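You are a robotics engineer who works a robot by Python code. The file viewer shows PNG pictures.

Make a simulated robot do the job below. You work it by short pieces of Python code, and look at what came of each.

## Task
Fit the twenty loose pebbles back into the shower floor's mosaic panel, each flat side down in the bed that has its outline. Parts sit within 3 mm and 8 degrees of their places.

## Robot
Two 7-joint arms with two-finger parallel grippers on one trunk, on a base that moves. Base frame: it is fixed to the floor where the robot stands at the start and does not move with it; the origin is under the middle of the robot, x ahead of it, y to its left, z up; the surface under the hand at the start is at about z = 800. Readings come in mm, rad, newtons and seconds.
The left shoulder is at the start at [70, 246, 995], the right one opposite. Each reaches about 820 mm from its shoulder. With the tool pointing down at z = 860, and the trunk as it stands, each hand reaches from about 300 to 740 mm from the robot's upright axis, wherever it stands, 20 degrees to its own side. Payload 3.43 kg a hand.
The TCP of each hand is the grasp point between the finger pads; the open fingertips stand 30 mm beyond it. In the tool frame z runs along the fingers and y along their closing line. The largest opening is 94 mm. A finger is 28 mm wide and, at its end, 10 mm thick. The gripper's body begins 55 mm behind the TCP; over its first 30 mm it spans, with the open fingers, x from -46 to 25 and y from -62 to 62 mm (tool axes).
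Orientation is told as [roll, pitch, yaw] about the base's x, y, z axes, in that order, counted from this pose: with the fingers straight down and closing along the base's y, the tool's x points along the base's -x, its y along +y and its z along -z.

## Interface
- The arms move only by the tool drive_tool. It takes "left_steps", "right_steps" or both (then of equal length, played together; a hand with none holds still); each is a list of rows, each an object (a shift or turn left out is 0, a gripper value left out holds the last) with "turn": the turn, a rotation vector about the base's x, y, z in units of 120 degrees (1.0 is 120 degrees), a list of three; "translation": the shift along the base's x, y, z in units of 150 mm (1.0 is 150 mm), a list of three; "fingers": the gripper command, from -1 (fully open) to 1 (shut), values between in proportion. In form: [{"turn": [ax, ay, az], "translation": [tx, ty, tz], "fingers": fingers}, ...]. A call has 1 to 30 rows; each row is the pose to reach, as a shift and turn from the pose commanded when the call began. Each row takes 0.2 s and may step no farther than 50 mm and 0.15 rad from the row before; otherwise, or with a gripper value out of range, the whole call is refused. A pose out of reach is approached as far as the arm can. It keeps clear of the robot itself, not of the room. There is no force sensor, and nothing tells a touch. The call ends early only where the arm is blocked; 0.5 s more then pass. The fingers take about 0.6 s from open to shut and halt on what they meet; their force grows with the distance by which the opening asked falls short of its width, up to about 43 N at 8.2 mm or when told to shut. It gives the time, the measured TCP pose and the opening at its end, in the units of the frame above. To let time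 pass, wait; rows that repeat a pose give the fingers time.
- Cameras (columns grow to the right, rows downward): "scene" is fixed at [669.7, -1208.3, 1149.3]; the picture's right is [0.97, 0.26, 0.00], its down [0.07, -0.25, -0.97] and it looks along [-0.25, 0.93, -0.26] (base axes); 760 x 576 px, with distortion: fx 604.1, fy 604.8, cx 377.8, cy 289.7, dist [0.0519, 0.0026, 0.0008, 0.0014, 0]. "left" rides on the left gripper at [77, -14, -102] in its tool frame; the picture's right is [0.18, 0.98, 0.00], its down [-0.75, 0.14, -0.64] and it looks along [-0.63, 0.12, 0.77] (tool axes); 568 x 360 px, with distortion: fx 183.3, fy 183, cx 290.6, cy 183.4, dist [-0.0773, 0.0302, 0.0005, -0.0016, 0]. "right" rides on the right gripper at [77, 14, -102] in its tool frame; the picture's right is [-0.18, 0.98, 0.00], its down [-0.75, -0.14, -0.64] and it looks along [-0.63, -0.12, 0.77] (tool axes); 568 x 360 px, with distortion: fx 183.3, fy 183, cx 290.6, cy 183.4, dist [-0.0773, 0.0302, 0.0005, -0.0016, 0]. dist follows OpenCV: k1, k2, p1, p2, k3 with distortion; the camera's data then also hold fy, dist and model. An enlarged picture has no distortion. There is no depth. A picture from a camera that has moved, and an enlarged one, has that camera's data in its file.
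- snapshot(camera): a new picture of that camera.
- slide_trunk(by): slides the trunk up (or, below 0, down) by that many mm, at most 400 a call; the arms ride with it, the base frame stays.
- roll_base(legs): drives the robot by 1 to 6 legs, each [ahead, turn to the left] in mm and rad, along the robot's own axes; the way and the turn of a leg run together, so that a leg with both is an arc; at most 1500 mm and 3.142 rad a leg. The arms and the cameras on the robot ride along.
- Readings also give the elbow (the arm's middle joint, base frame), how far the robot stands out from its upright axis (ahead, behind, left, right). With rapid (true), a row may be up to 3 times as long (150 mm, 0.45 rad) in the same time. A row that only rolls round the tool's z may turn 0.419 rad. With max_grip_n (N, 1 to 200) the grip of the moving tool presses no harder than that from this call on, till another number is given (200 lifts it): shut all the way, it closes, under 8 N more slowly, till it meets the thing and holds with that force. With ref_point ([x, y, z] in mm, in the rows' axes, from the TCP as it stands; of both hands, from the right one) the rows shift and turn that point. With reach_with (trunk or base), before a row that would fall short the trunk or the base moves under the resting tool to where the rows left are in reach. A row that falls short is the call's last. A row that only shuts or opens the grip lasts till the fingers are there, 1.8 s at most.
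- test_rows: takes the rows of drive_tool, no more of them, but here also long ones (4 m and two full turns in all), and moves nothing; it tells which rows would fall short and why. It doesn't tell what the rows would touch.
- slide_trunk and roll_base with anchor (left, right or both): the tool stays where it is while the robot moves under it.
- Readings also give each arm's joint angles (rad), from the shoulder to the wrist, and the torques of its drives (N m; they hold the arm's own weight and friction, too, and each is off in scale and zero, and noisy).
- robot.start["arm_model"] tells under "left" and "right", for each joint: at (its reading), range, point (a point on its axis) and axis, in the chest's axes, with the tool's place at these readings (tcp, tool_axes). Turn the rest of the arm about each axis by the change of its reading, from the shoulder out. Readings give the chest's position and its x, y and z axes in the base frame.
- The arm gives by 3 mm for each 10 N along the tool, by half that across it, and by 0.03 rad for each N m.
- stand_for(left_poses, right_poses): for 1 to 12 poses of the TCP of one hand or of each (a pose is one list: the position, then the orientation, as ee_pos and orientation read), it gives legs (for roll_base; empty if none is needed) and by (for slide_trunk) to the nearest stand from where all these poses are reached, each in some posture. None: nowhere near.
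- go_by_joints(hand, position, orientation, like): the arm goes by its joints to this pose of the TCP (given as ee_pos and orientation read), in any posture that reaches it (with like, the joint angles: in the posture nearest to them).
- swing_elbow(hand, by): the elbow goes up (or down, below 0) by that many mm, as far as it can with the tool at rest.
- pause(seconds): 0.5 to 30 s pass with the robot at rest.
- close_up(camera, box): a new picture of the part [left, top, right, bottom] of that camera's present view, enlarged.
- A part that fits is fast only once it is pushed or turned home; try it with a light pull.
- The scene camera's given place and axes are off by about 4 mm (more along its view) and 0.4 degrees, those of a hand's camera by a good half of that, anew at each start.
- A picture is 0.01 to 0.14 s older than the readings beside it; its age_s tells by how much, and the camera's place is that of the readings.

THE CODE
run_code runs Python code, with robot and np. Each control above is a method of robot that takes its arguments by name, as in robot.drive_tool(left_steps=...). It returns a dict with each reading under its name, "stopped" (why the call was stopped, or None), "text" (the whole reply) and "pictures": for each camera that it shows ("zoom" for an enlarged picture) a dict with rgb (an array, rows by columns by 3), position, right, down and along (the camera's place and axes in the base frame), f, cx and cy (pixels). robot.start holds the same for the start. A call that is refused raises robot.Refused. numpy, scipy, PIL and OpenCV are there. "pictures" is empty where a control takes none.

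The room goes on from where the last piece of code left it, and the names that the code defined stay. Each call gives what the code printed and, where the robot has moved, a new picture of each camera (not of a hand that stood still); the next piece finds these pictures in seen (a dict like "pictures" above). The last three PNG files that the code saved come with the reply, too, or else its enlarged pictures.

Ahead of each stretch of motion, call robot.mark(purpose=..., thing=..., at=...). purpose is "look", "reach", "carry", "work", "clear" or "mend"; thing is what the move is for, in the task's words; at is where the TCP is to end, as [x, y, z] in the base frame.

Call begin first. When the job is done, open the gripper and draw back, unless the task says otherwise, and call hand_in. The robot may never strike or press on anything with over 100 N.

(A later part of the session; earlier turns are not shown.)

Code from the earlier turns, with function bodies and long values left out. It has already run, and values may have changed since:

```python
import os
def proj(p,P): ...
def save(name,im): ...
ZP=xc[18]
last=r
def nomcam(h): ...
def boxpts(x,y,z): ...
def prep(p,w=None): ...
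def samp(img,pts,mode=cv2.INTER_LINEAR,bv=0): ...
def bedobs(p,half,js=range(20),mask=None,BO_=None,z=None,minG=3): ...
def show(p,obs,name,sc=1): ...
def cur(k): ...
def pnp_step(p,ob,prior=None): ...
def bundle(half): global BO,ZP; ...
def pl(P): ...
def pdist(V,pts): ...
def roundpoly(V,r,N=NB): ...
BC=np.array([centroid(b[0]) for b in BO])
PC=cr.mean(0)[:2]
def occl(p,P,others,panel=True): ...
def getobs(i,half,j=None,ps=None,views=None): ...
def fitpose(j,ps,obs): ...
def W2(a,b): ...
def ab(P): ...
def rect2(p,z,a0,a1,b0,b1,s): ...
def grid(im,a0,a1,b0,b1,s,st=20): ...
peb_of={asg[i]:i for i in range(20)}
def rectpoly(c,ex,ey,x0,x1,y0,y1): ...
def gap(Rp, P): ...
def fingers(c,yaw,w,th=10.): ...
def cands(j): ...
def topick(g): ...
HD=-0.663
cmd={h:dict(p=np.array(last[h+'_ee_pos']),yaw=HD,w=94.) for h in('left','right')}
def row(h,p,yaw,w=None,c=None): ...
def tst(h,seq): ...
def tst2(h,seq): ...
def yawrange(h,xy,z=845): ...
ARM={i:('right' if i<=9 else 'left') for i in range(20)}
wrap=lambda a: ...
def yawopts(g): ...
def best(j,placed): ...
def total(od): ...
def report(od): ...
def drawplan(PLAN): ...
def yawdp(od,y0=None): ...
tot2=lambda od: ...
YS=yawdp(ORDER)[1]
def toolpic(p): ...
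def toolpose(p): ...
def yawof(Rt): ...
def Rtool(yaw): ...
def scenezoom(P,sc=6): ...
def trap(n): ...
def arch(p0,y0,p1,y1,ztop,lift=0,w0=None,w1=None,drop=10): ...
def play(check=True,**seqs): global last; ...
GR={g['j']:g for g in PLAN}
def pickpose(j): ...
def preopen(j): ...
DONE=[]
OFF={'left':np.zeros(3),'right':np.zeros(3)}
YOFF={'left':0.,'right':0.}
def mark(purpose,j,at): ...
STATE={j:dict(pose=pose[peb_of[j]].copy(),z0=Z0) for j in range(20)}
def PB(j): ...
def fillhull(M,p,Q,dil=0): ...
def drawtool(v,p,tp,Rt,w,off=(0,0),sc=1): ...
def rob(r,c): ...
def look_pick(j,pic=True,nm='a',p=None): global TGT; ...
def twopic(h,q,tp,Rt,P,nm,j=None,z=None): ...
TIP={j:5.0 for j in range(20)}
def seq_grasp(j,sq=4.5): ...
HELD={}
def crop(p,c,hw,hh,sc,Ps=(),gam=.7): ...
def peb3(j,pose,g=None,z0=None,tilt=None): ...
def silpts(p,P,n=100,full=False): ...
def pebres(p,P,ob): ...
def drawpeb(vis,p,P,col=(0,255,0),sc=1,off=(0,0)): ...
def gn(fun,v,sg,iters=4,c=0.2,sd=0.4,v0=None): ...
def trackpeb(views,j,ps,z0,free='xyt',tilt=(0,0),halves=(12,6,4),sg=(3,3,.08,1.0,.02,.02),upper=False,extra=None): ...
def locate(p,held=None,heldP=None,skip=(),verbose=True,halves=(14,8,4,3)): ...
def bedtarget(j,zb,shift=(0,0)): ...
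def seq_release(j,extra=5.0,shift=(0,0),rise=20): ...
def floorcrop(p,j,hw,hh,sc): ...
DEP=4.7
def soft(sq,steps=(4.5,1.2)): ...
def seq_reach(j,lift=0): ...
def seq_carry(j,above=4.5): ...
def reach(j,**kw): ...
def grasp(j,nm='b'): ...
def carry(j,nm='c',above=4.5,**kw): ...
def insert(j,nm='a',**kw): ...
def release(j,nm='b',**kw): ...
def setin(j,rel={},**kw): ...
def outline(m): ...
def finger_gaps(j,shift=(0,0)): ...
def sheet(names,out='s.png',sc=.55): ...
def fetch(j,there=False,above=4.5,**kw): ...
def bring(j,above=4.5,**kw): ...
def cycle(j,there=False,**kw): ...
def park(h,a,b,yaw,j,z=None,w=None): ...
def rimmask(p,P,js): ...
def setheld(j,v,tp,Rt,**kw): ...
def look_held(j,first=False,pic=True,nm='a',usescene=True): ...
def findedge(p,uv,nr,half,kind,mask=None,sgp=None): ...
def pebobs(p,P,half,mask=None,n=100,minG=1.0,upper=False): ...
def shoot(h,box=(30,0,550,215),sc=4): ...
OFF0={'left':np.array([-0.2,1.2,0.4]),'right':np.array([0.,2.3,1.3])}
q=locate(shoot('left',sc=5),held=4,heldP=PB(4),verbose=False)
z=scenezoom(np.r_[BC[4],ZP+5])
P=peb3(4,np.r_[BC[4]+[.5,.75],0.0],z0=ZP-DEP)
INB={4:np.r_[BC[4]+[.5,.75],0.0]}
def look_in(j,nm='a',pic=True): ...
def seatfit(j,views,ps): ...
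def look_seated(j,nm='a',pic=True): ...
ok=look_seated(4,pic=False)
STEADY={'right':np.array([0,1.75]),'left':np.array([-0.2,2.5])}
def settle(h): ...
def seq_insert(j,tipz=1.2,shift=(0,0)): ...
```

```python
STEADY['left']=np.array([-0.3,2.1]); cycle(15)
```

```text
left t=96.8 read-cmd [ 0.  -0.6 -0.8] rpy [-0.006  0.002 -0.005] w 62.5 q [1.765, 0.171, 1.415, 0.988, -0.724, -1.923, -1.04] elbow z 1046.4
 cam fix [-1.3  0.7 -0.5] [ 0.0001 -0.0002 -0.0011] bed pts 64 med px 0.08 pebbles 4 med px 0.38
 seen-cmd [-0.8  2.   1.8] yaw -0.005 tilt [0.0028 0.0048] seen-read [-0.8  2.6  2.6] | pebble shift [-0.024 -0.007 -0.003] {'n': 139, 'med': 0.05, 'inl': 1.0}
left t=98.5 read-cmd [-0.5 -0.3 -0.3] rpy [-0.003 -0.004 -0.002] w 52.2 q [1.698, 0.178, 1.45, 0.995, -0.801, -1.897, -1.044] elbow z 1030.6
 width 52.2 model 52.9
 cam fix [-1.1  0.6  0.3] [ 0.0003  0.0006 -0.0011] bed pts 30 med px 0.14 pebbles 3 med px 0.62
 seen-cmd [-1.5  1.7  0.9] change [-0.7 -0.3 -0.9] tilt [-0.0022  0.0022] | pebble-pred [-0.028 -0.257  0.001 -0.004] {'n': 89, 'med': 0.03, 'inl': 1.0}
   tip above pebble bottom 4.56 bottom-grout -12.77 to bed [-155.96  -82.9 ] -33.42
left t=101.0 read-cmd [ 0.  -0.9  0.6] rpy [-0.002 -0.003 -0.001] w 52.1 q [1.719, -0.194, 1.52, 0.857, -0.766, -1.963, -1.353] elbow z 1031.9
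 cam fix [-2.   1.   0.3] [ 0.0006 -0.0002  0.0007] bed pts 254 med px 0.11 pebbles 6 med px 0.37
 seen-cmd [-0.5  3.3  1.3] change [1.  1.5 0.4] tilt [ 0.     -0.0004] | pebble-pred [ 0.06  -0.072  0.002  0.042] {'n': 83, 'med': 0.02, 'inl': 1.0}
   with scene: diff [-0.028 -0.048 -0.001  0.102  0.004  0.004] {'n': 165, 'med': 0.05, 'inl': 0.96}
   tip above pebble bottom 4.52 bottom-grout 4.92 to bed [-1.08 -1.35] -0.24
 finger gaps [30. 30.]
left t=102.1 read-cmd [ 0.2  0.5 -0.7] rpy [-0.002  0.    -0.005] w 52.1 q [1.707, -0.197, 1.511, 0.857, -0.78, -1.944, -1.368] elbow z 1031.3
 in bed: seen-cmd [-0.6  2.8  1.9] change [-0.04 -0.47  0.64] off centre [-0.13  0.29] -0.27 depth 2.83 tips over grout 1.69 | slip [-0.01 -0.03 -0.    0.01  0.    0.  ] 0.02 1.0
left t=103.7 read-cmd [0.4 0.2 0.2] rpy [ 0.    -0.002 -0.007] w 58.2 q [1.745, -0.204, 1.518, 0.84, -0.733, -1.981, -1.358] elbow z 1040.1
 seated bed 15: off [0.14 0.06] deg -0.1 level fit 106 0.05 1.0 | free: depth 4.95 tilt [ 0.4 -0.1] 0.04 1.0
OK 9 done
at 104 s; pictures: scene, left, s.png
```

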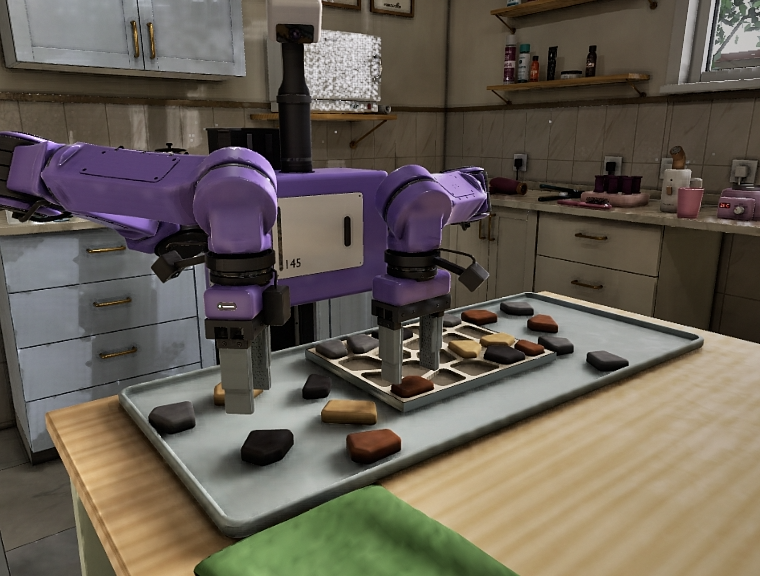

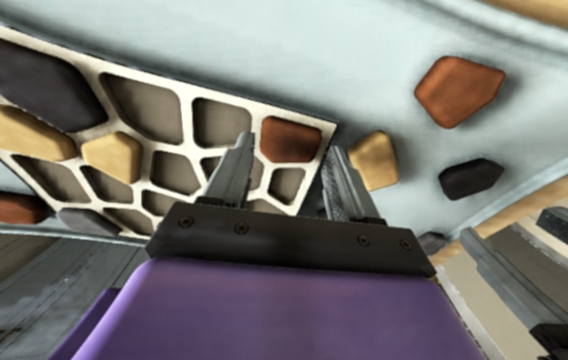

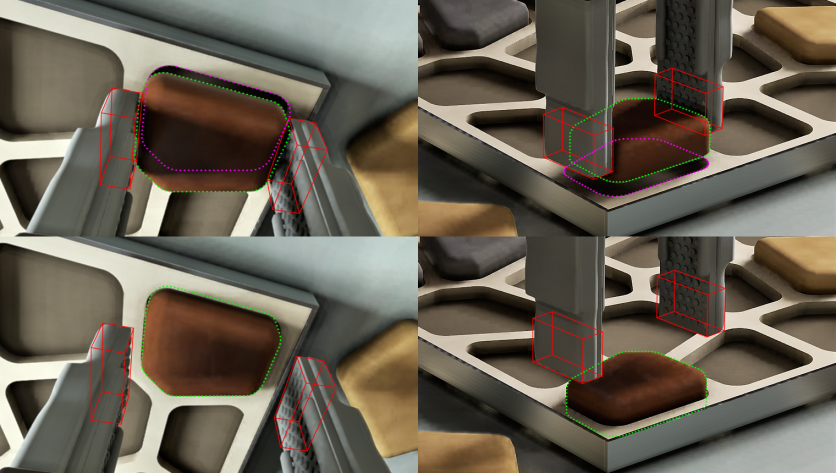

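```python
STEADY['left']=np.array([-0.4,2.2])
for j in TIP: TIP[j]=5.8
cycle(3)
```

```text
left t=106.8 read-cmd [-0.4 -0.2 -0.5] rpy [ 0.004 -0.001 -0.001] w 71.7 q [1.843, 1.159, 1.442, 2.021, -0.757, -1.995, -1.279] elbow z 1029.0
 cam fix [-1.7  0.4  0.3] [ 0.0001 -0.0004 -0.0002] bed pts 18 med px 0.13 pebbles 5 med px 0.35
 seen-cmd [-0.7  2.6  0.8] yaw -0.0011 tilt [-0.0038 -0.0042] seen-read [-0.3  2.7  1.2] | pebble shift [ 0.013 -0.056 -0.002] {'n': 140, 'med': 0.06, 'inl': 0.99}
left t=108.7 read-cmd [ 0.3 -1.2 -1.4] rpy [ 0.006 -0.001 -0.001] w 59.9 q [1.752, 1.171, 1.478, 2.035, -0.833, -1.955, -1.299] elbow z 1016.9
 width 59.9 model 60.4
 cam fix [-0.9  0.3  0.9] [-0.0002  0.0001  0.0004] bed pts 10 med px 0.06 pebbles 4 med px 0.51
 seen-cmd [-1.   2.   0.4] change [-0.3 -0.6 -0.3] tilt [-0.0036 -0.0042] | pebble-pred [-0.564 -0.901  0.003  0.004] {'n': 100, 'med': 0.05, 'inl': 1.0}
   tip above pebble bottom 5.45 bottom-grout -12.76 to bed [-190.92 -110.18] 70.09
left t=112.2 read-cmd [ 0.3 -0.9  0.7] rpy [-0.001  0.003 -0.004] w 59.9 q [2.07, 0.581, 1.285, 2.138, -0.73, -1.625, 0.367] elbow z 1113.4
 cam fix [-0.4  0.7 -0.1] [-0.0005  0.0002  0.0009] bed pts 216 med px 0.12 pebbles 6 med px 0.65
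 seen-cmd [-0.7  0.8  1.9] change [ 0.3 -1.1  1.5] tilt [0.0006 0.0027] | pebble-pred [-0.133  0.198  0.002  0.154] {'n': 97, 'med': 0.11, 'inl': 1.0}
   with scene: diff [-0.013 -0.079 -0.001 -0.242  0.006  0.009] {'n': 178, 'med': 0.12, 'inl': 0.96}
   tip above pebble bottom 5.31 bottom-grout 6.11 to bed [-0.08  0.68] -0.14
 finger gaps [27.1 10.5]
left t=113.3 read-cmd [-0.1 -0.8  0.7] rpy [-0.003  0.003 -0.003] w 59.9 q [2.035, 0.583, 1.288, 2.142, -0.763, -1.623, 0.377] elbow z 1102.4
 in bed: seen-cmd [-0.9  1.   2.4] change [-0.2   0.22  0.49] off centre [-0.43 -0.67] 0.12 depth 3.78 tips over grout 1.54 | slip [ 0.11  0.21  0.   -0.07  0.02  0.01] 0.08 0.98
left t=114.9 read-cmd [-0.4  0.2 -0.4] rpy [ 0.003 -0.006 -0.001] w 65.8 q [2.08, 0.593, 1.302, 2.136, -0.707, -1.644, 0.367] elbow z 1115.4
 seated bed 3: off [-0.36 -0.43] deg 0.4 level fit 96 0.04 1.0 | free: depth 4.76 tilt [0. 0.] 0.05 1.0
OK 10 done
at 115 s; pictures: scene, left, s.png
```

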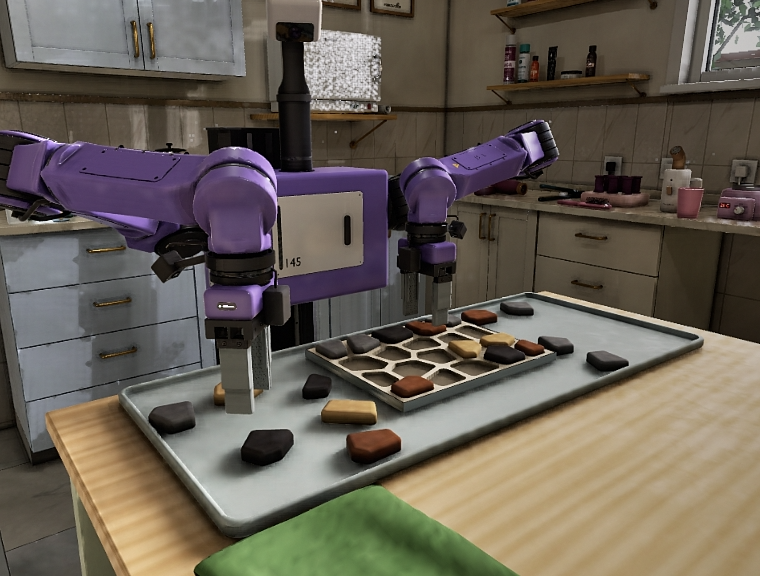

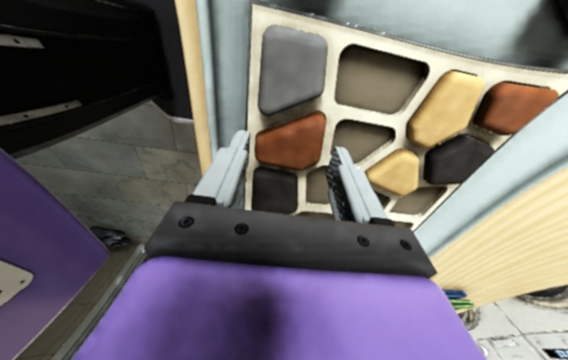

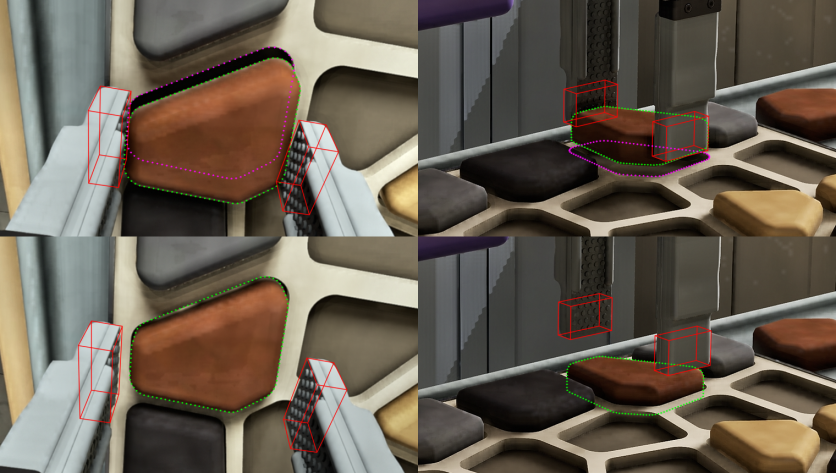

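```python
def settle(h): return np.r_[-0.5*(OFF[h][:2]-STEADY[h]),0.3]
cycle(8)
```

```text
left t=117.8 read-cmd [ 0.3  0.7 -0.4] rpy [ 0.001  0.001 -0.001] w 54.9 q [2.136, 0.675, 0.988, 1.637, -0.658, -1.621, 0.899] elbow z 1110.2
 cam fix [ 0.2  0.1 -0.6] [0.0009 0.0003 0.0018] bed pts 91 med px 0.1 pebbles 6 med px 0.49
 seen-cmd [-0.2  1.8  1.3] yaw -0.0009 tilt [0.0008 0.0015] seen-read [-0.4  1.1  1.7] | pebble shift [-0.095  0.032 -0.   ] {'n': 140, 'med': 0.06, 'inl': 0.99}
left t=119.5 read-cmd [ 0.8  0.9 -0.6] rpy [0.001 0.001 0.002] w 43.9 q [2.089, 0.681, 0.998, 1.644, -0.712, -1.588, 0.899] elbow z 1100.7
 width 43.9 model 44.5
 cam fix [ 0.5 -0.4 -0.1] [0.0008 0.0002 0.001 ] bed pts 82 med px 0.12 pebbles 5 med px 0.33
 seen-cmd [0.1 1.8 0.4] change [ 0.3 -0.  -0.9] tilt [ 0.0001 -0.0007] | pebble-pred [ 0.027  0.005  0.    -0.008] {'n': 88, 'med': 0.04, 'inl': 0.95}
   tip above pebble bottom 4.92 bottom-grout -12.77 to bed [-157.79  -29.13] -157.75
left t=125.0 read-cmd [-0.3  0.4  0.1] rpy [-0.001  0.002  0.001] w 43.9 q [1.733, 0.599, 1.56, 1.944, -0.782, -1.951, -1.143] elbow z 1036.3
 cam fix [-1.3  1.2  0.6] [ 0.0011  0.0002 -0.0014] bed pts 462 med px 0.15 pebbles 5 med px 0.49
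 seen-cmd [-1.3  2.6  1.3] change [-1.4  0.8  0.9] tilt [ 0.0024 -0.0001] | pebble-pred [-0.021  0.004  0.001  0.051] {'n': 79, 'med': 0.04, 'inl': 1.0}
   with scene: diff [-0.126  0.066  0.001 -0.268  0.01  -0.   ] {'n': 121, 'med': 0.05, 'inl': 1.0}
   tip above pebble bottom 4.86 bottom-grout 5.5 to bed [ 1.29 -0.74] -0.08
 finger gaps [ 6.3 20.7]
left t=126.2 read-cmd [ 0.9 -1.1 -1.7] rpy [-0.003  0.001 -0.005] w 43.9 q [1.693, 0.599, 1.573, 1.943, -0.815, -1.955, -1.15] elbow z 1026.3
 in bed: seen-cmd [-0.8  2.   1.1] change [ 0.46 -0.58 -0.21] off centre [ 0.02 -0.4 ] -0.38 depth 4.18 tips over grout 0.69 | slip [ 0.08  0.01  0.   -0.05 -0.    0.  ] 0.02 1.0
left t=127.7 read-cmd [-0.1 -0.7 -1.2] rpy [-0.003  0.001 -0.005] w 49.0 q [1.742, 0.593, 1.574, 1.93, -0.754, -1.976, -1.145] elbow z 1038.9
 seated bed 8: off [-0.24 -0.35] deg -0.1 level fit 102 0.05 0.99 | free: depth 4.79 tilt [-0. -0.] 0.03 1.0
OK 11 done
at 128 s; pictures: scene, left, s.png
```

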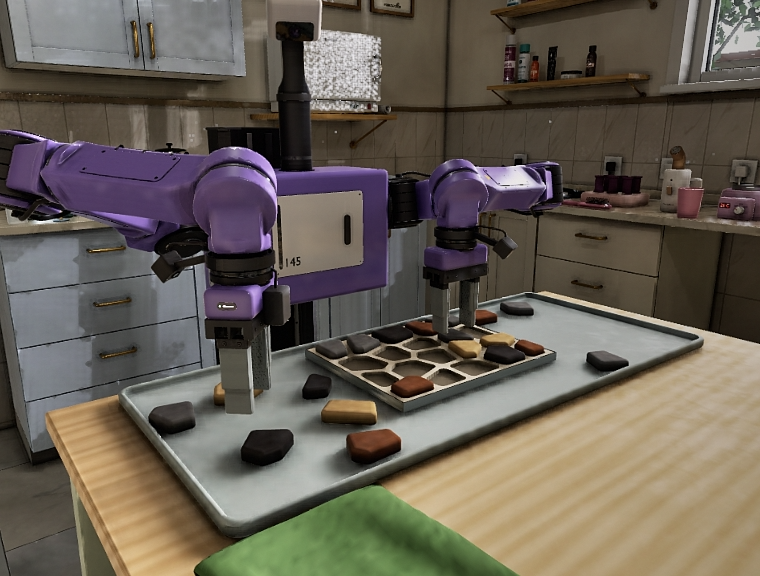

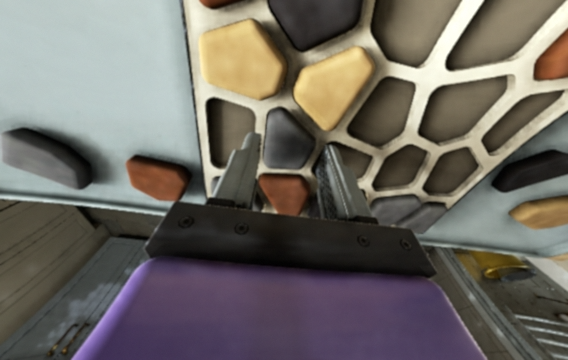

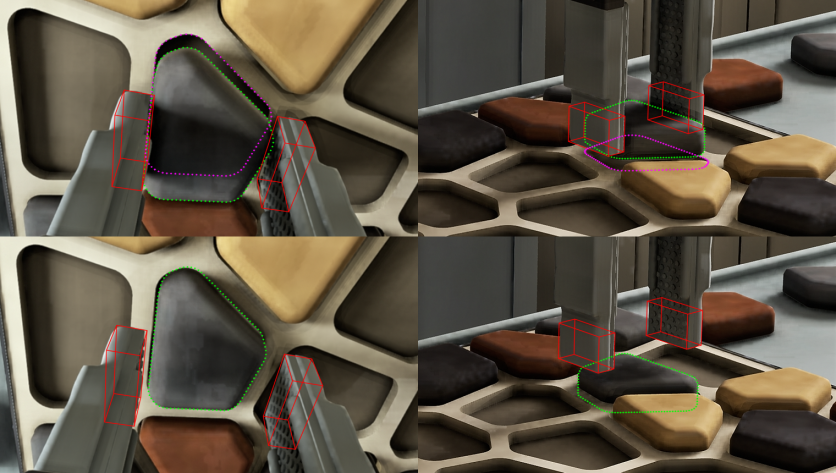

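```python
cycle(16)
```

```text
left t=130.0 read-cmd [ 0.3 -0.2  0.8] rpy [ 0.001  0.001 -0.003] w 55.9 q [1.59, 0.506, 1.714, 1.143, -0.888, -2.122, -1.929] elbow z 1003.0
 cam fix [-0.3  1.6 -0.7] [-0.0004 -0.     -0.0001] bed pts 0 med px None pebbles 1 med px 0.48
 seen-cmd [-1.   1.5  2.4] yaw -0.0059 tilt [-0.0001 -0.0021] seen-read [-1.3  1.7  1.6] | pebble shift [-0.042  0.013 -0.002] {'n': 138, 'med': 0.09, 'inl': 0.87}
left t=131.6 read-cmd [ 0.5 -1.4 -0.5] rpy [ 0.002  0.    -0.002] w 43.7 q [1.557, 0.518, 1.7, 1.159, -0.932, -2.066, -1.951] elbow z 998.6
 width 43.7 model 44.3
 cam fix [0. 0. 0.] [0. 0. 0.] bed pts 0 med px None pebbles 0 med px None
 seen-cmd [-0.4  0.9  1.1] change [ 0.6 -0.6 -1.3] tilt [-0.0005 -0.0015] | pebble-pred [ 0.738 -0.399  0.005 -0.006] {'n': 83, 'med': 0.08, 'inl': 0.98}
   tip above pebble bottom 4.49 bottom-grout -12.77 to bed [-219.19 -138.7 ] 117.5
left t=136.3 read-cmd [ 1.  -0.7  0.6] rpy [ 0.002  0.    -0.004] w 43.7 q [1.918, 0.019, 1.229, 1.157, -0.595, -1.709, 0.326] elbow z 1085.7
 cam fix [-0.1 -0.6 -0.5] [0.0014 0.0019 0.0006] bed pts 328 med px 0.13 pebbles 2 med px 0.99
 seen-cmd [0.  2.2 1. ] change [ 0.4  1.3 -0.2] tilt [0.0035 0.0012] | pebble-pred [0.193 0.121 0.004 0.071] {'n': 74, 'med': 0.07, 'inl': 0.99}
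   with scene: diff [-0.064 -0.181 -0.001 -0.024  0.     0.005] {'n': 106, 'med': 0.06, 'inl': 0.96}
   tip above pebble bottom 4.42 bottom-grout 4.39 to bed [-0.65 -1.45] 0.11
 finger gaps [30.  17.9]
left t=137.5 read-cmd [-0.   0.   0.9] rpy [0.002 0.003 0.001] w 43.7 q [1.908, 0.01, 1.218, 1.152, -0.604, -1.693, 0.328] elbow z 1082.2
 in bed: seen-cmd [-0.5  2.   1.8] change [-0.48 -0.24  0.84] off centre [-0.3  -0.21] 0.39 depth 2.68 tips over grout 1.74 | slip [ 0.32  0.19 -0.   -0.18  0.   -0.  ] 0.06 1.0
left t=139.1 read-cmd [ 0.9 -0.4 -0. ] rpy [0.004 0.001 0.001] w 49.8 q [1.922, 0.014, 1.255, 1.136, -0.583, -1.749, 0.349] elbow z 1088.4
 seated bed 16: off [-0.5  -0.16] deg 0.4 level fit 92 0.06 1.0 | free: depth 4.91 tilt [ 0.3 -0.3] 0.04 1.0
OK 12 done
at 139 s; pictures: scene, left, s.png
```

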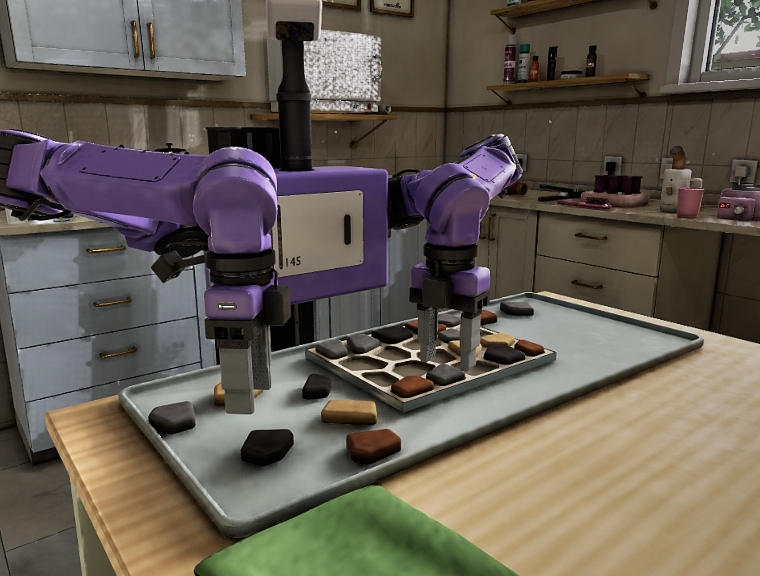

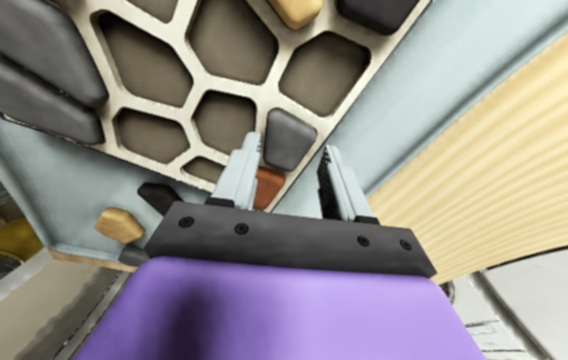

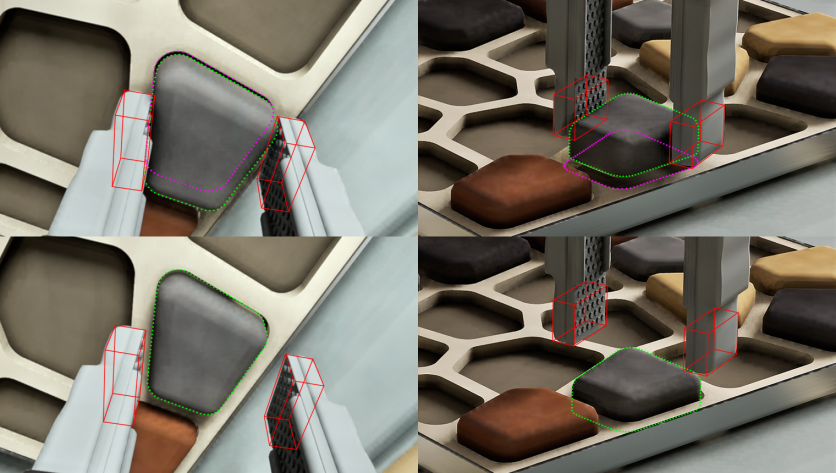

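```python
cycle(11)
```

```text
left t=141.6 read-cmd [ 0.  -0.7  0.3] rpy [-0.001  0.    -0.003] w 73.7 q [2.473, 1.049, 0.853, 2.363, -0.717, -1.628, 1.166] elbow z 1108.2
 cam fix [-0.   0.5  0.2] [ 0.0001 -0.      0.0004] bed pts 10 med px 0.33 pebbles 4 med px 0.44
 seen-cmd [-0.2  1.1  1.1] yaw -0.0043 tilt [-0.0011 -0.0008] seen-read [-0.2  1.8  0.8] | pebble shift [ 0.045 -0.003 -0.001] {'n': 140, 'med': 0.05, 'inl': 0.93}
left t=143.3 read-cmd [-1.6 -0.6 -0.2] rpy [-0.002  0.    -0.001] w 61.5 q [2.435, 1.054, 0.824, 2.379, -0.796, -1.581, 1.159] elbow z 1105.7
 width 61.5 model 62.0
 cam fix [ 0.3  0.1 -0.3] [0.     0.0001 0.0006] bed pts 0 med px None pebbles 2 med px 0.48
 seen-cmd [-0.1  1.9  1.5] change [0.1 0.8 0.4] tilt [-0.0033  0.0006] | pebble-pred [ 0.388 -0.081  0.    -0.009] {'n': 100, 'med': 0.06, 'inl': 0.98}
   tip above pebble bottom 6.16 bottom-grout -12.77 to bed [ -63.32 -290.79] 25.38
left t=146.5 read-cmd [-0.2 -1.3  0.1] rpy [ 0.     0.    -0.003] w 61.5 q [2.154, -0.028, 1.031, 1.375, -0.426, -1.47, 1.534] elbow z 1141.2
 cam fix [-0.2  0.9 -0.6] [0.0007 0.0011 0.0011] bed pts 382 med px 0.16 pebbles 8 med px 0.67
 seen-cmd [-0.3  1.3  2.4] change [-0.2 -0.6  0.9] tilt [0.0009 0.0012] | pebble-pred [0.018 0.007 0.004 0.106] {'n': 94, 'med': 0.06, 'inl': 0.98}
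   with scene: diff [ 0.065 -0.019  0.003 -0.12  -0.001 -0.   ] {'n': 173, 'med': 0.07, 'inl': 0.99}
   tip above pebble bottom 6.06 bottom-grout 5.52 to bed [0.08 0.55] -0.14
 finger gaps [12.1 17.5]
left t=147.8 read-cmd [-0.1  0.1  2.1] rpy [-0.002 -0.002 -0.   ] w 61.5 q [2.142, -0.028, 1.019, 1.386, -0.443, -1.438, 1.527] elbow z 1143.1
 in bed: seen-cmd [0.2 2.3 2.4] change [0.55 1.02 0.03] off centre [0.56 0.46] 0.22 depth 4.66 tips over grout 1.4 | slip [-0.05  0.02 -0.   -0.11  0.    0.  ] 0.02 1.0
left t=149.6 read-cmd [1.  0.4 0.8] rpy [-0.002  0.    -0.   ] w 66.6 q [2.162, -0.014, 1.045, 1.377, -0.415, -1.491, 1.543] elbow z 1145.1
 seated bed 11: off [0.39 0.39] deg -0.1 level fit 98 0.06 0.98 | free: depth 4.86 tilt [ 0.1 -0. ] 0.02 0.97
OK 13 done
at 150 s; pictures: scene, left, s.png
```

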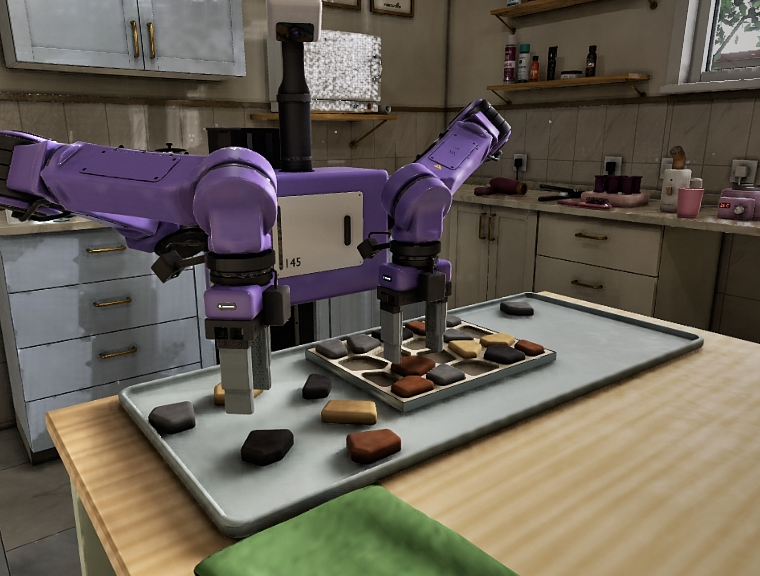

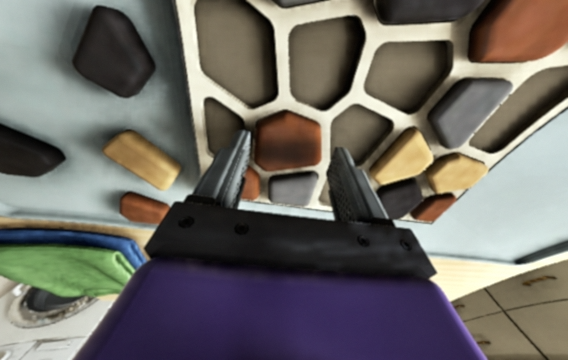

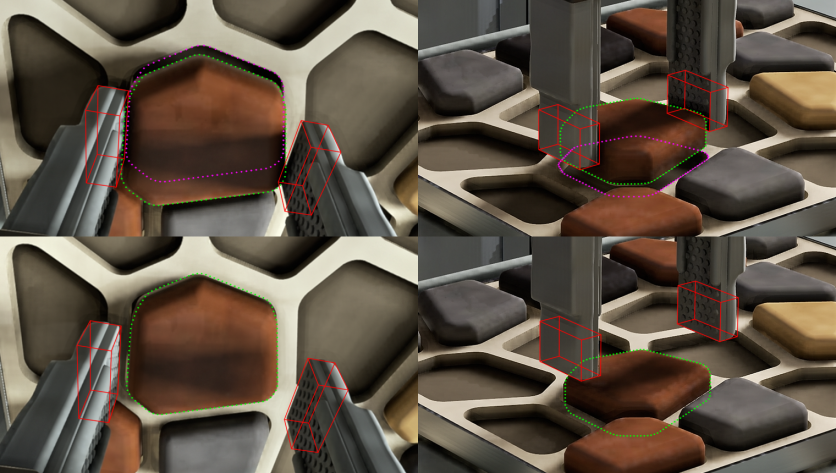

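```python
for j in (9,7,6,12,17): TIP[j]=7.0
OFF['left']=np.array([-0.4,1.8,1.2]); OFF['right']=np.array([0,2.3,1.3]); YOFF['right']=0.
sl=seq_reach(17); sr=seq_reach(9); print(len(sl),len(sr))
# check that the right hand can work at bed 9 with the left hand waiting there
c9=np.r_[GR[9]['c'],ZP+38]; rows=[sr[-1][:2],(sr[-1][0]+[0,0,25],sr[-1][1]),(c9+[0,0,30],HD+YS[9][1]),(c9,HD+YS[9][1])]
t=robot.test_rows(right_steps=[row('right',*r_) for r_ in rows],left_steps=[row('left',*sl[-1][:2])]*4); print(t['text'])
if not any('fall short' in k for k in t):
    sr=[(cmd['right']['p'],cmd['right']['yaw'],None)]*3+sr
    mark('reach',9,sr[-1][0]); play(right=sr,left=sl)
    fetch(9,there=True); g=bring(9); sheet(['b','c'],sc=.8); os.remove('a.png')
```

```text
13 7
every row is in reach
right t=152.6 read-cmd [-0. -1.  1.] rpy [0.002 0.001 0.   ] w 50.7 q [2.152, 0.717, 0.979, 1.651, -0.658, -1.639, 0.419] elbow z 1110.1
left t=152.6 read-cmd [ 0.  -0.   0.6] rpy [-0.002  0.004  0.   ] w 61.6 q [2.847, 1.414, 0.464, 2.337, -0.721, -1.929, 2.429] elbow z 1041.2
 cam fix [-0.1  0.2  0.3] [-0.0003  0.0011  0.0004] bed pts 254 med px 0.11 pebbles 4 med px 0.34
 seen-cmd [0.3 1.7 1.3] yaw 0.0004 tilt [-0.0011  0.0018] seen-read [0.4 2.7 0.3] | pebble shift [0.006 0.048 0.001] {'n': 140, 'med': 0.07, 'inl': 1.0}
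right t=154.3 read-cmd [-0.1 -2.3  0.6] rpy [ 0.002  0.001 -0.   ] w 39.2 q [2.126, 0.717, 0.963, 1.66, -0.698, -1.592, 0.407] elbow z 1102.1
 width 39.2 model 39.6
 cam fix [-0.1  0.5  0.2] [ 0.0002 -0.0006 -0.0006] bed pts 230 med px 0.11 pebbles 3 med px 0.39
 seen-cmd [0.5 1.4 2.1] change [ 0.2 -0.2  0.8] tilt [-0.0008  0.0027] | pebble-pred [-0.403 -0.236  0.     0.004] {'n': 85, 'med': 0.04, 'inl': 1.0}
   tip above pebble bottom 7.75 bottom-grout -12.76 to bed [114.67 327.15] 132.88
right t=159.3 read-cmd [-0.   0.8 -0.2] rpy [-0.002  0.005 -0.002] w 39.2 q [1.766, -0.017, 1.536, 1.45, -0.771, -1.888, -1.084] elbow z 1048.5
 cam fix [0.3 1.5 1. ] [ 0.0002  0.0005 -0.0016] bed pts 208 med px 0.15 pebbles 5 med px 0.49
 seen-cmd [-1.4  2.8  1.6] change [-1.9  1.4 -0.5] tilt [ 0.0055 -0.0004] | pebble-pred [ 0.08  -0.036 -0.002  0.053] {'n': 77, 'med': 0.04, 'inl': 1.0}
   with scene: diff [ 0.015  0.058  0.002 -0.114  0.004  0.001] {'n': 136, 'med': 0.07, 'inl': 0.94}
   tip above pebble bottom 7.7 bottom-grout 4.08 to bed [ 1.57 -1.43] 0.21
 finger gaps [ 0.5 30. ]
at 159 s; pictures: scene, right, left, s.png
```

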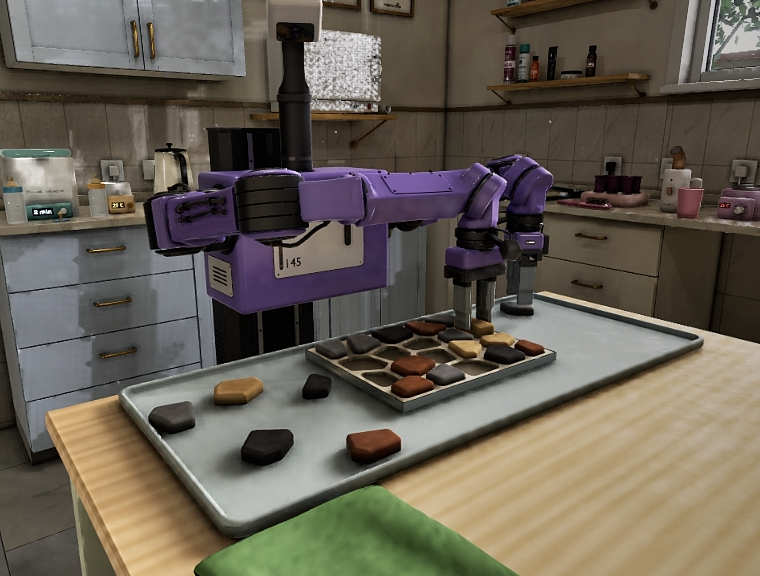

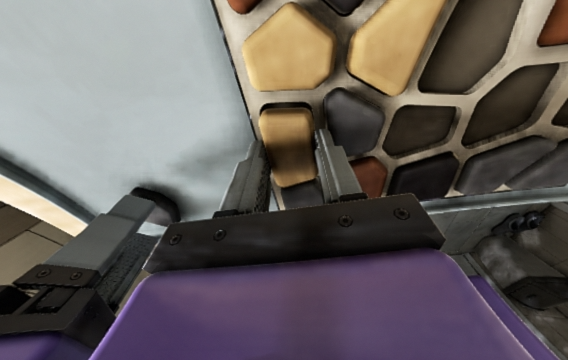

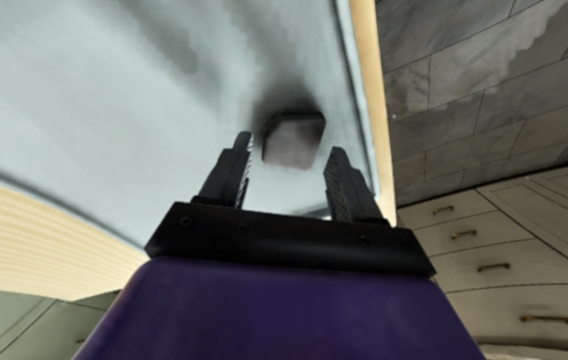

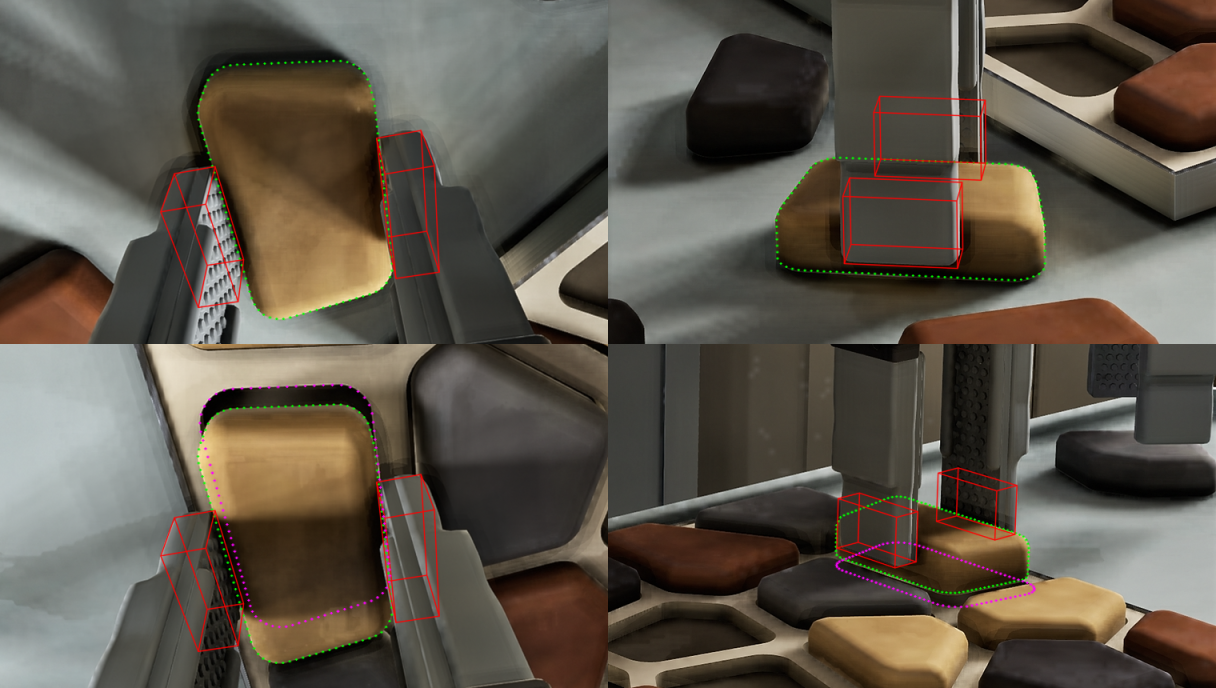

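```python
def lanedir(j):
    h=ARM[peb_of[j]]; g=finger_gaps(j); y=bedtarget(j,ZP)[1]; ey=np.array([-np.sin(y),np.cos(y)]); return (-ey if g[0]<g[1] else ey),g
def seq_insert(j,tipz=1.2,shift=(0,0)):
    h=ARM[peb_of[j]]; H_=HELD[j]; t=H_['tp'][2]-30-H_['v'][3]; zb=max(ZP+tipz-t,ZP-DEP+0.3)
    p,y=bedtarget(j,zb,shift); p=p-settle(h); top=min(cmd[h]['p'][2],p[2]+(ZP-zb)+3.2)
    if top-p[2]<5.5: return [(np.r_[p[:2],top],y,None),(np.r_[p[:2],top-1.2],y,None),(p,y,None)]
    return [(np.r_[p[:2],top],y,None),(np.r_[p[:2],top-1.4],y,None),(np.r_[p[:2],(top-1.4+p[2])/2],y,None),(p,y,None)]
aw,g=lanedir(9); print(ab(PC+aw),finger_gaps(9,0.4*aw))
d,slip,ch=insert(9,tipz=6.3,shift=0.4*aw)
```

```text
[ 0.99991959 -0.01268125] [ 0.87157214 30.        ]
right t=160.3 read-cmd [0.3 1.  0.1] rpy [ 0.007 -0.002  0.004] w 39.2 q [1.756, -0.026, 1.527, 1.436, -0.777, -1.887, -1.1] elbow z 1044.6
 in bed: seen-cmd [-1.   2.3  1. ] change [ 0.47 -0.48 -0.61] off centre [-0.36  0.3 ] 0.26 depth 2.31 tips over grout 5.39 | slip [ 0.06 -0.    0.   -0.01  0.    0.  ] 0.03 1.0
at 160 s; pictures: scene, right, a.png
```

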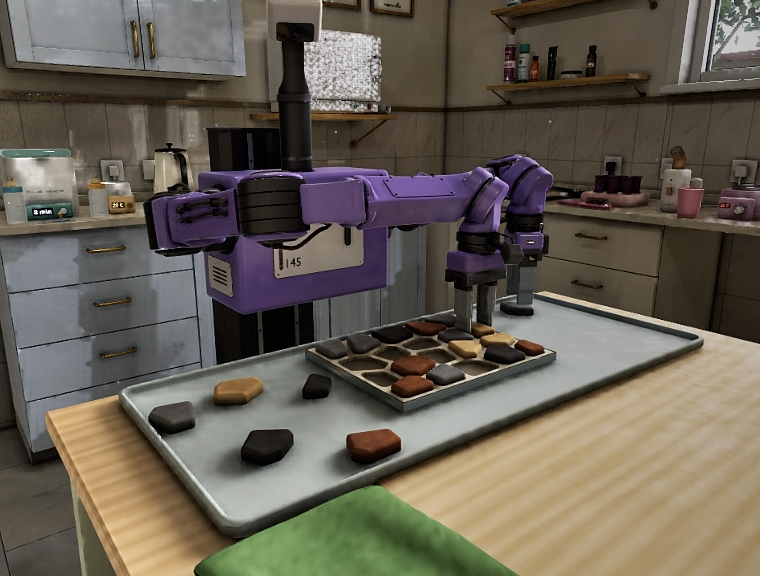

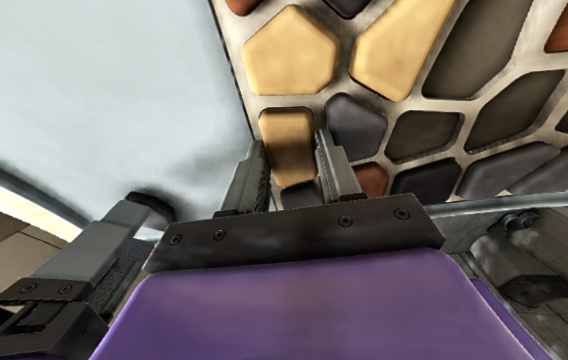

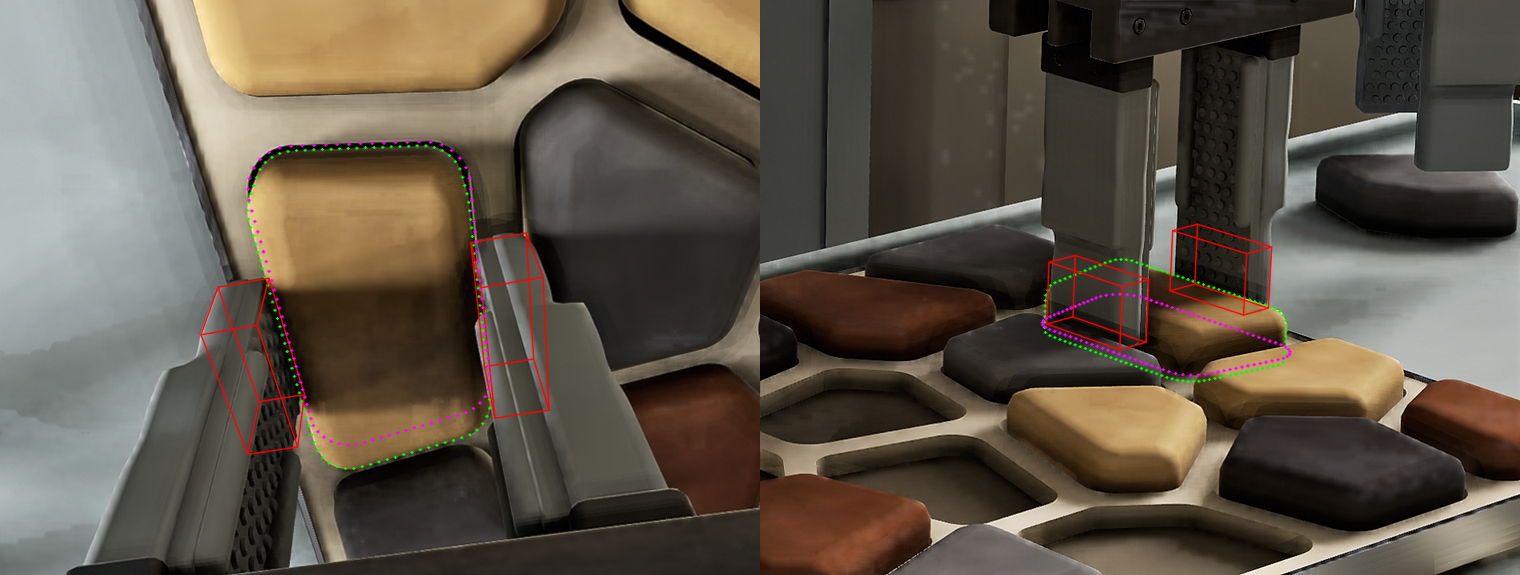

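```python
def lane_release(j,aw,nb):
    h=ARM[peb_of[j]]; ok=release(j,extra=last[h+'_gripper_width']+3.2-GR[j]['w'],shift=0.8*aw)
    q=locate(shoot(h),held=nb,heldP=PB(nb)[PB(nb)[:,2]>ZP],verbose=False); z=scenezoom(np.r_[BC[nb],ZP+5]); tp,Rt=toolpose(q); w=last[h+'_gripper_width']
    for s in(-1,1): fillhull(z['mask'],z,boxpts((-15,15),(s*(w/2-.5),s*(w/2+11.5)),(-50,30.5))@Rt.T+tp,1)
    old=STATE[nb]['pose'].copy(); v0=seatfit(nb,[q,z],old)[0]; STATE[nb]['pose']=v0[:3]; print(' neighbour moved',(v0[:3]-old).round(2)); return ok
print(lane_release(9,aw,8))
```

```text
right t=161.6 read-cmd [-1.5 -0.7  1.2] rpy [-0.001  0.005  0.002] w 42.1 q [1.799, -0.024, 1.541, 1.431, -0.731, -1.904, -1.096] elbow z 1059.5
 seated bed 9: off [-0.18 -0.03] deg 0.1 level fit 96 0.06 0.91 | free: depth 4.56 tilt [-0.   0.2] 0.03 0.98
 seated bed 8: off [-0.85 -0.87] deg 0.6 level fit 98 0.14 0.64 | free: depth 5.01 tilt [-0.4  1. ] 0.09 0.94
 neighbour moved [-0.61 -0.51  0.01]
True
at 162 s; pictures: scene, right, b.png
```

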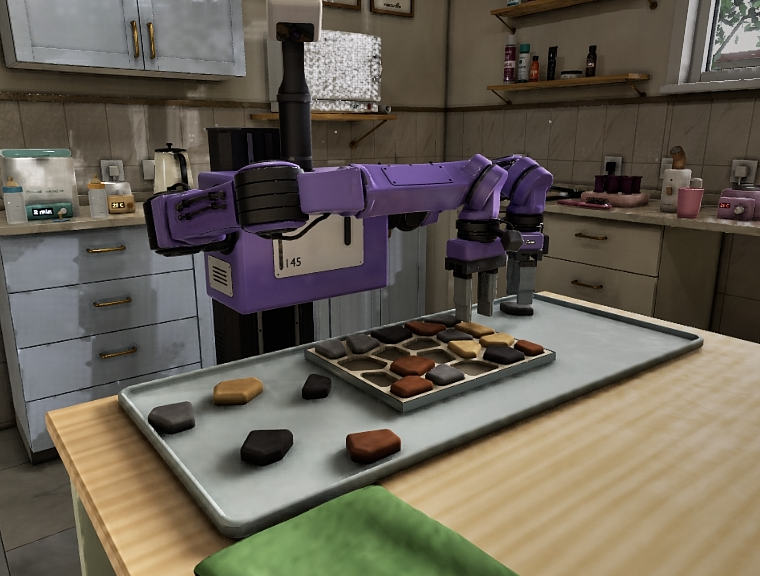

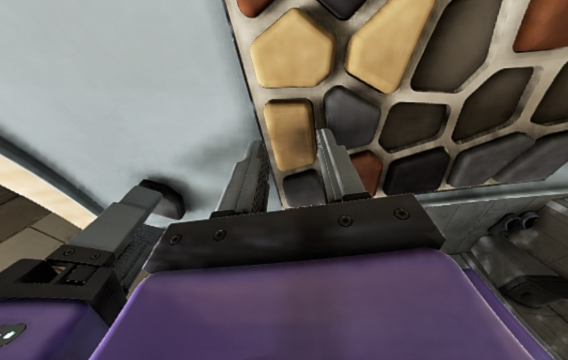

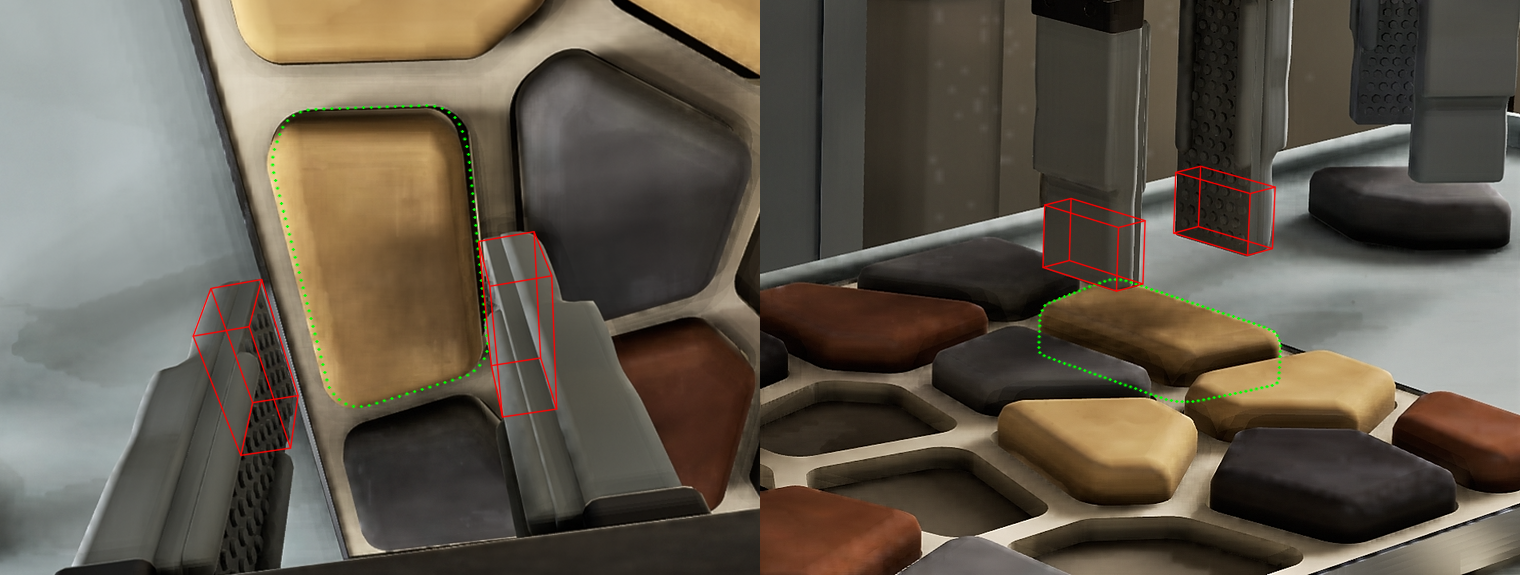

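```python
OFF['right']=np.array([-0.1,2.1,1.4]); STEADY['right']=np.array([-0.2,1.9]); fetch(7); g=bring(7); sheet(['b','c'],sc=.7); os.remove('a.png'); aw,g=lanedir(7); print(ab(PC+aw),g)
```

```text
right t=164.5 read-cmd [ 0.7 -0.1  0.8] rpy [-0.002  0.    -0.001] w 70.0 q [1.7, 0.628, 1.536, 1.211, -0.815, -2.018, -1.497] elbow z 1027.0
 cam fix [-0.5  1.3  0.3] [-0.0005 -0.0001 -0.0002] bed pts 0 med px None pebbles 2 med px 0.48
 seen-cmd [-0.2  3.3  2. ] yaw 0.0021 tilt [ 0.0022 -0.0001] seen-read [-0.9  3.4  1.2] | pebble shift [ 0.029 -0.009 -0.008] {'n': 140, 'med': 0.11, 'inl': 0.99}
right t=166.2 read-cmd [-1.5 -1.5 -0.6] rpy [0.    0.    0.001] w 57.9 q [1.67, 0.634, 1.524, 1.215, -0.857, -1.965, -1.518] elbow z 1016.4
 width 57.9 model 58.0
 cam fix [-0.3  0.6  0.6] [-0.0002 -0.0002  0.0001] bed pts 0 med px None pebbles 1 med px 0.27
 seen-cmd [-0.1  2.9  1.3] change [ 0.1 -0.4 -0.7] tilt [0.0015 0.0001] | pebble-pred [-0.182  0.008 -0.     0.018] {'n': 97, 'med': 0.09, 'inl': 1.0}
   tip above pebble bottom 6.29 bottom-grout -12.74 to bed [ -7.27 317.6 ] -169.65
right t=172.0 read-cmd [0.4 0.2 0. ] rpy [ 0.001 -0.005  0.   ] w 57.9 q [2.367, 0.168, 0.963, 1.829, -0.466, -1.269, 1.784] elbow z 1190.5
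 cam fix [1.1 0.3 0.4] [-0.0004 -0.0009 -0.    ] bed pts 114 med px 0.06 pebbles 9 med px 1.01
 seen-cmd [1.2 2.2 1.1] change [ 1.4 -0.7 -0.1] tilt [ 0.0018 -0.0011] | pebble-pred [-0.134  0.152  0.004  0.124] {'n': 93, 'med': 0.07, 'inl': 1.0}
   with scene: diff [-0.286  0.247  0.005  0.567  0.019  0.02 ] {'n': 166, 'med': 0.08, 'inl': 0.93}
   tip above pebble bottom 6.16 bottom-grout 4.49 to bed [-1.37  0.57] -0.14
 finger gaps [-1.   3.3]
[-0.97464565 -0.22375401] [-1.12403846  3.81062022]
at 172 s; pictures: scene, right, s.png
```

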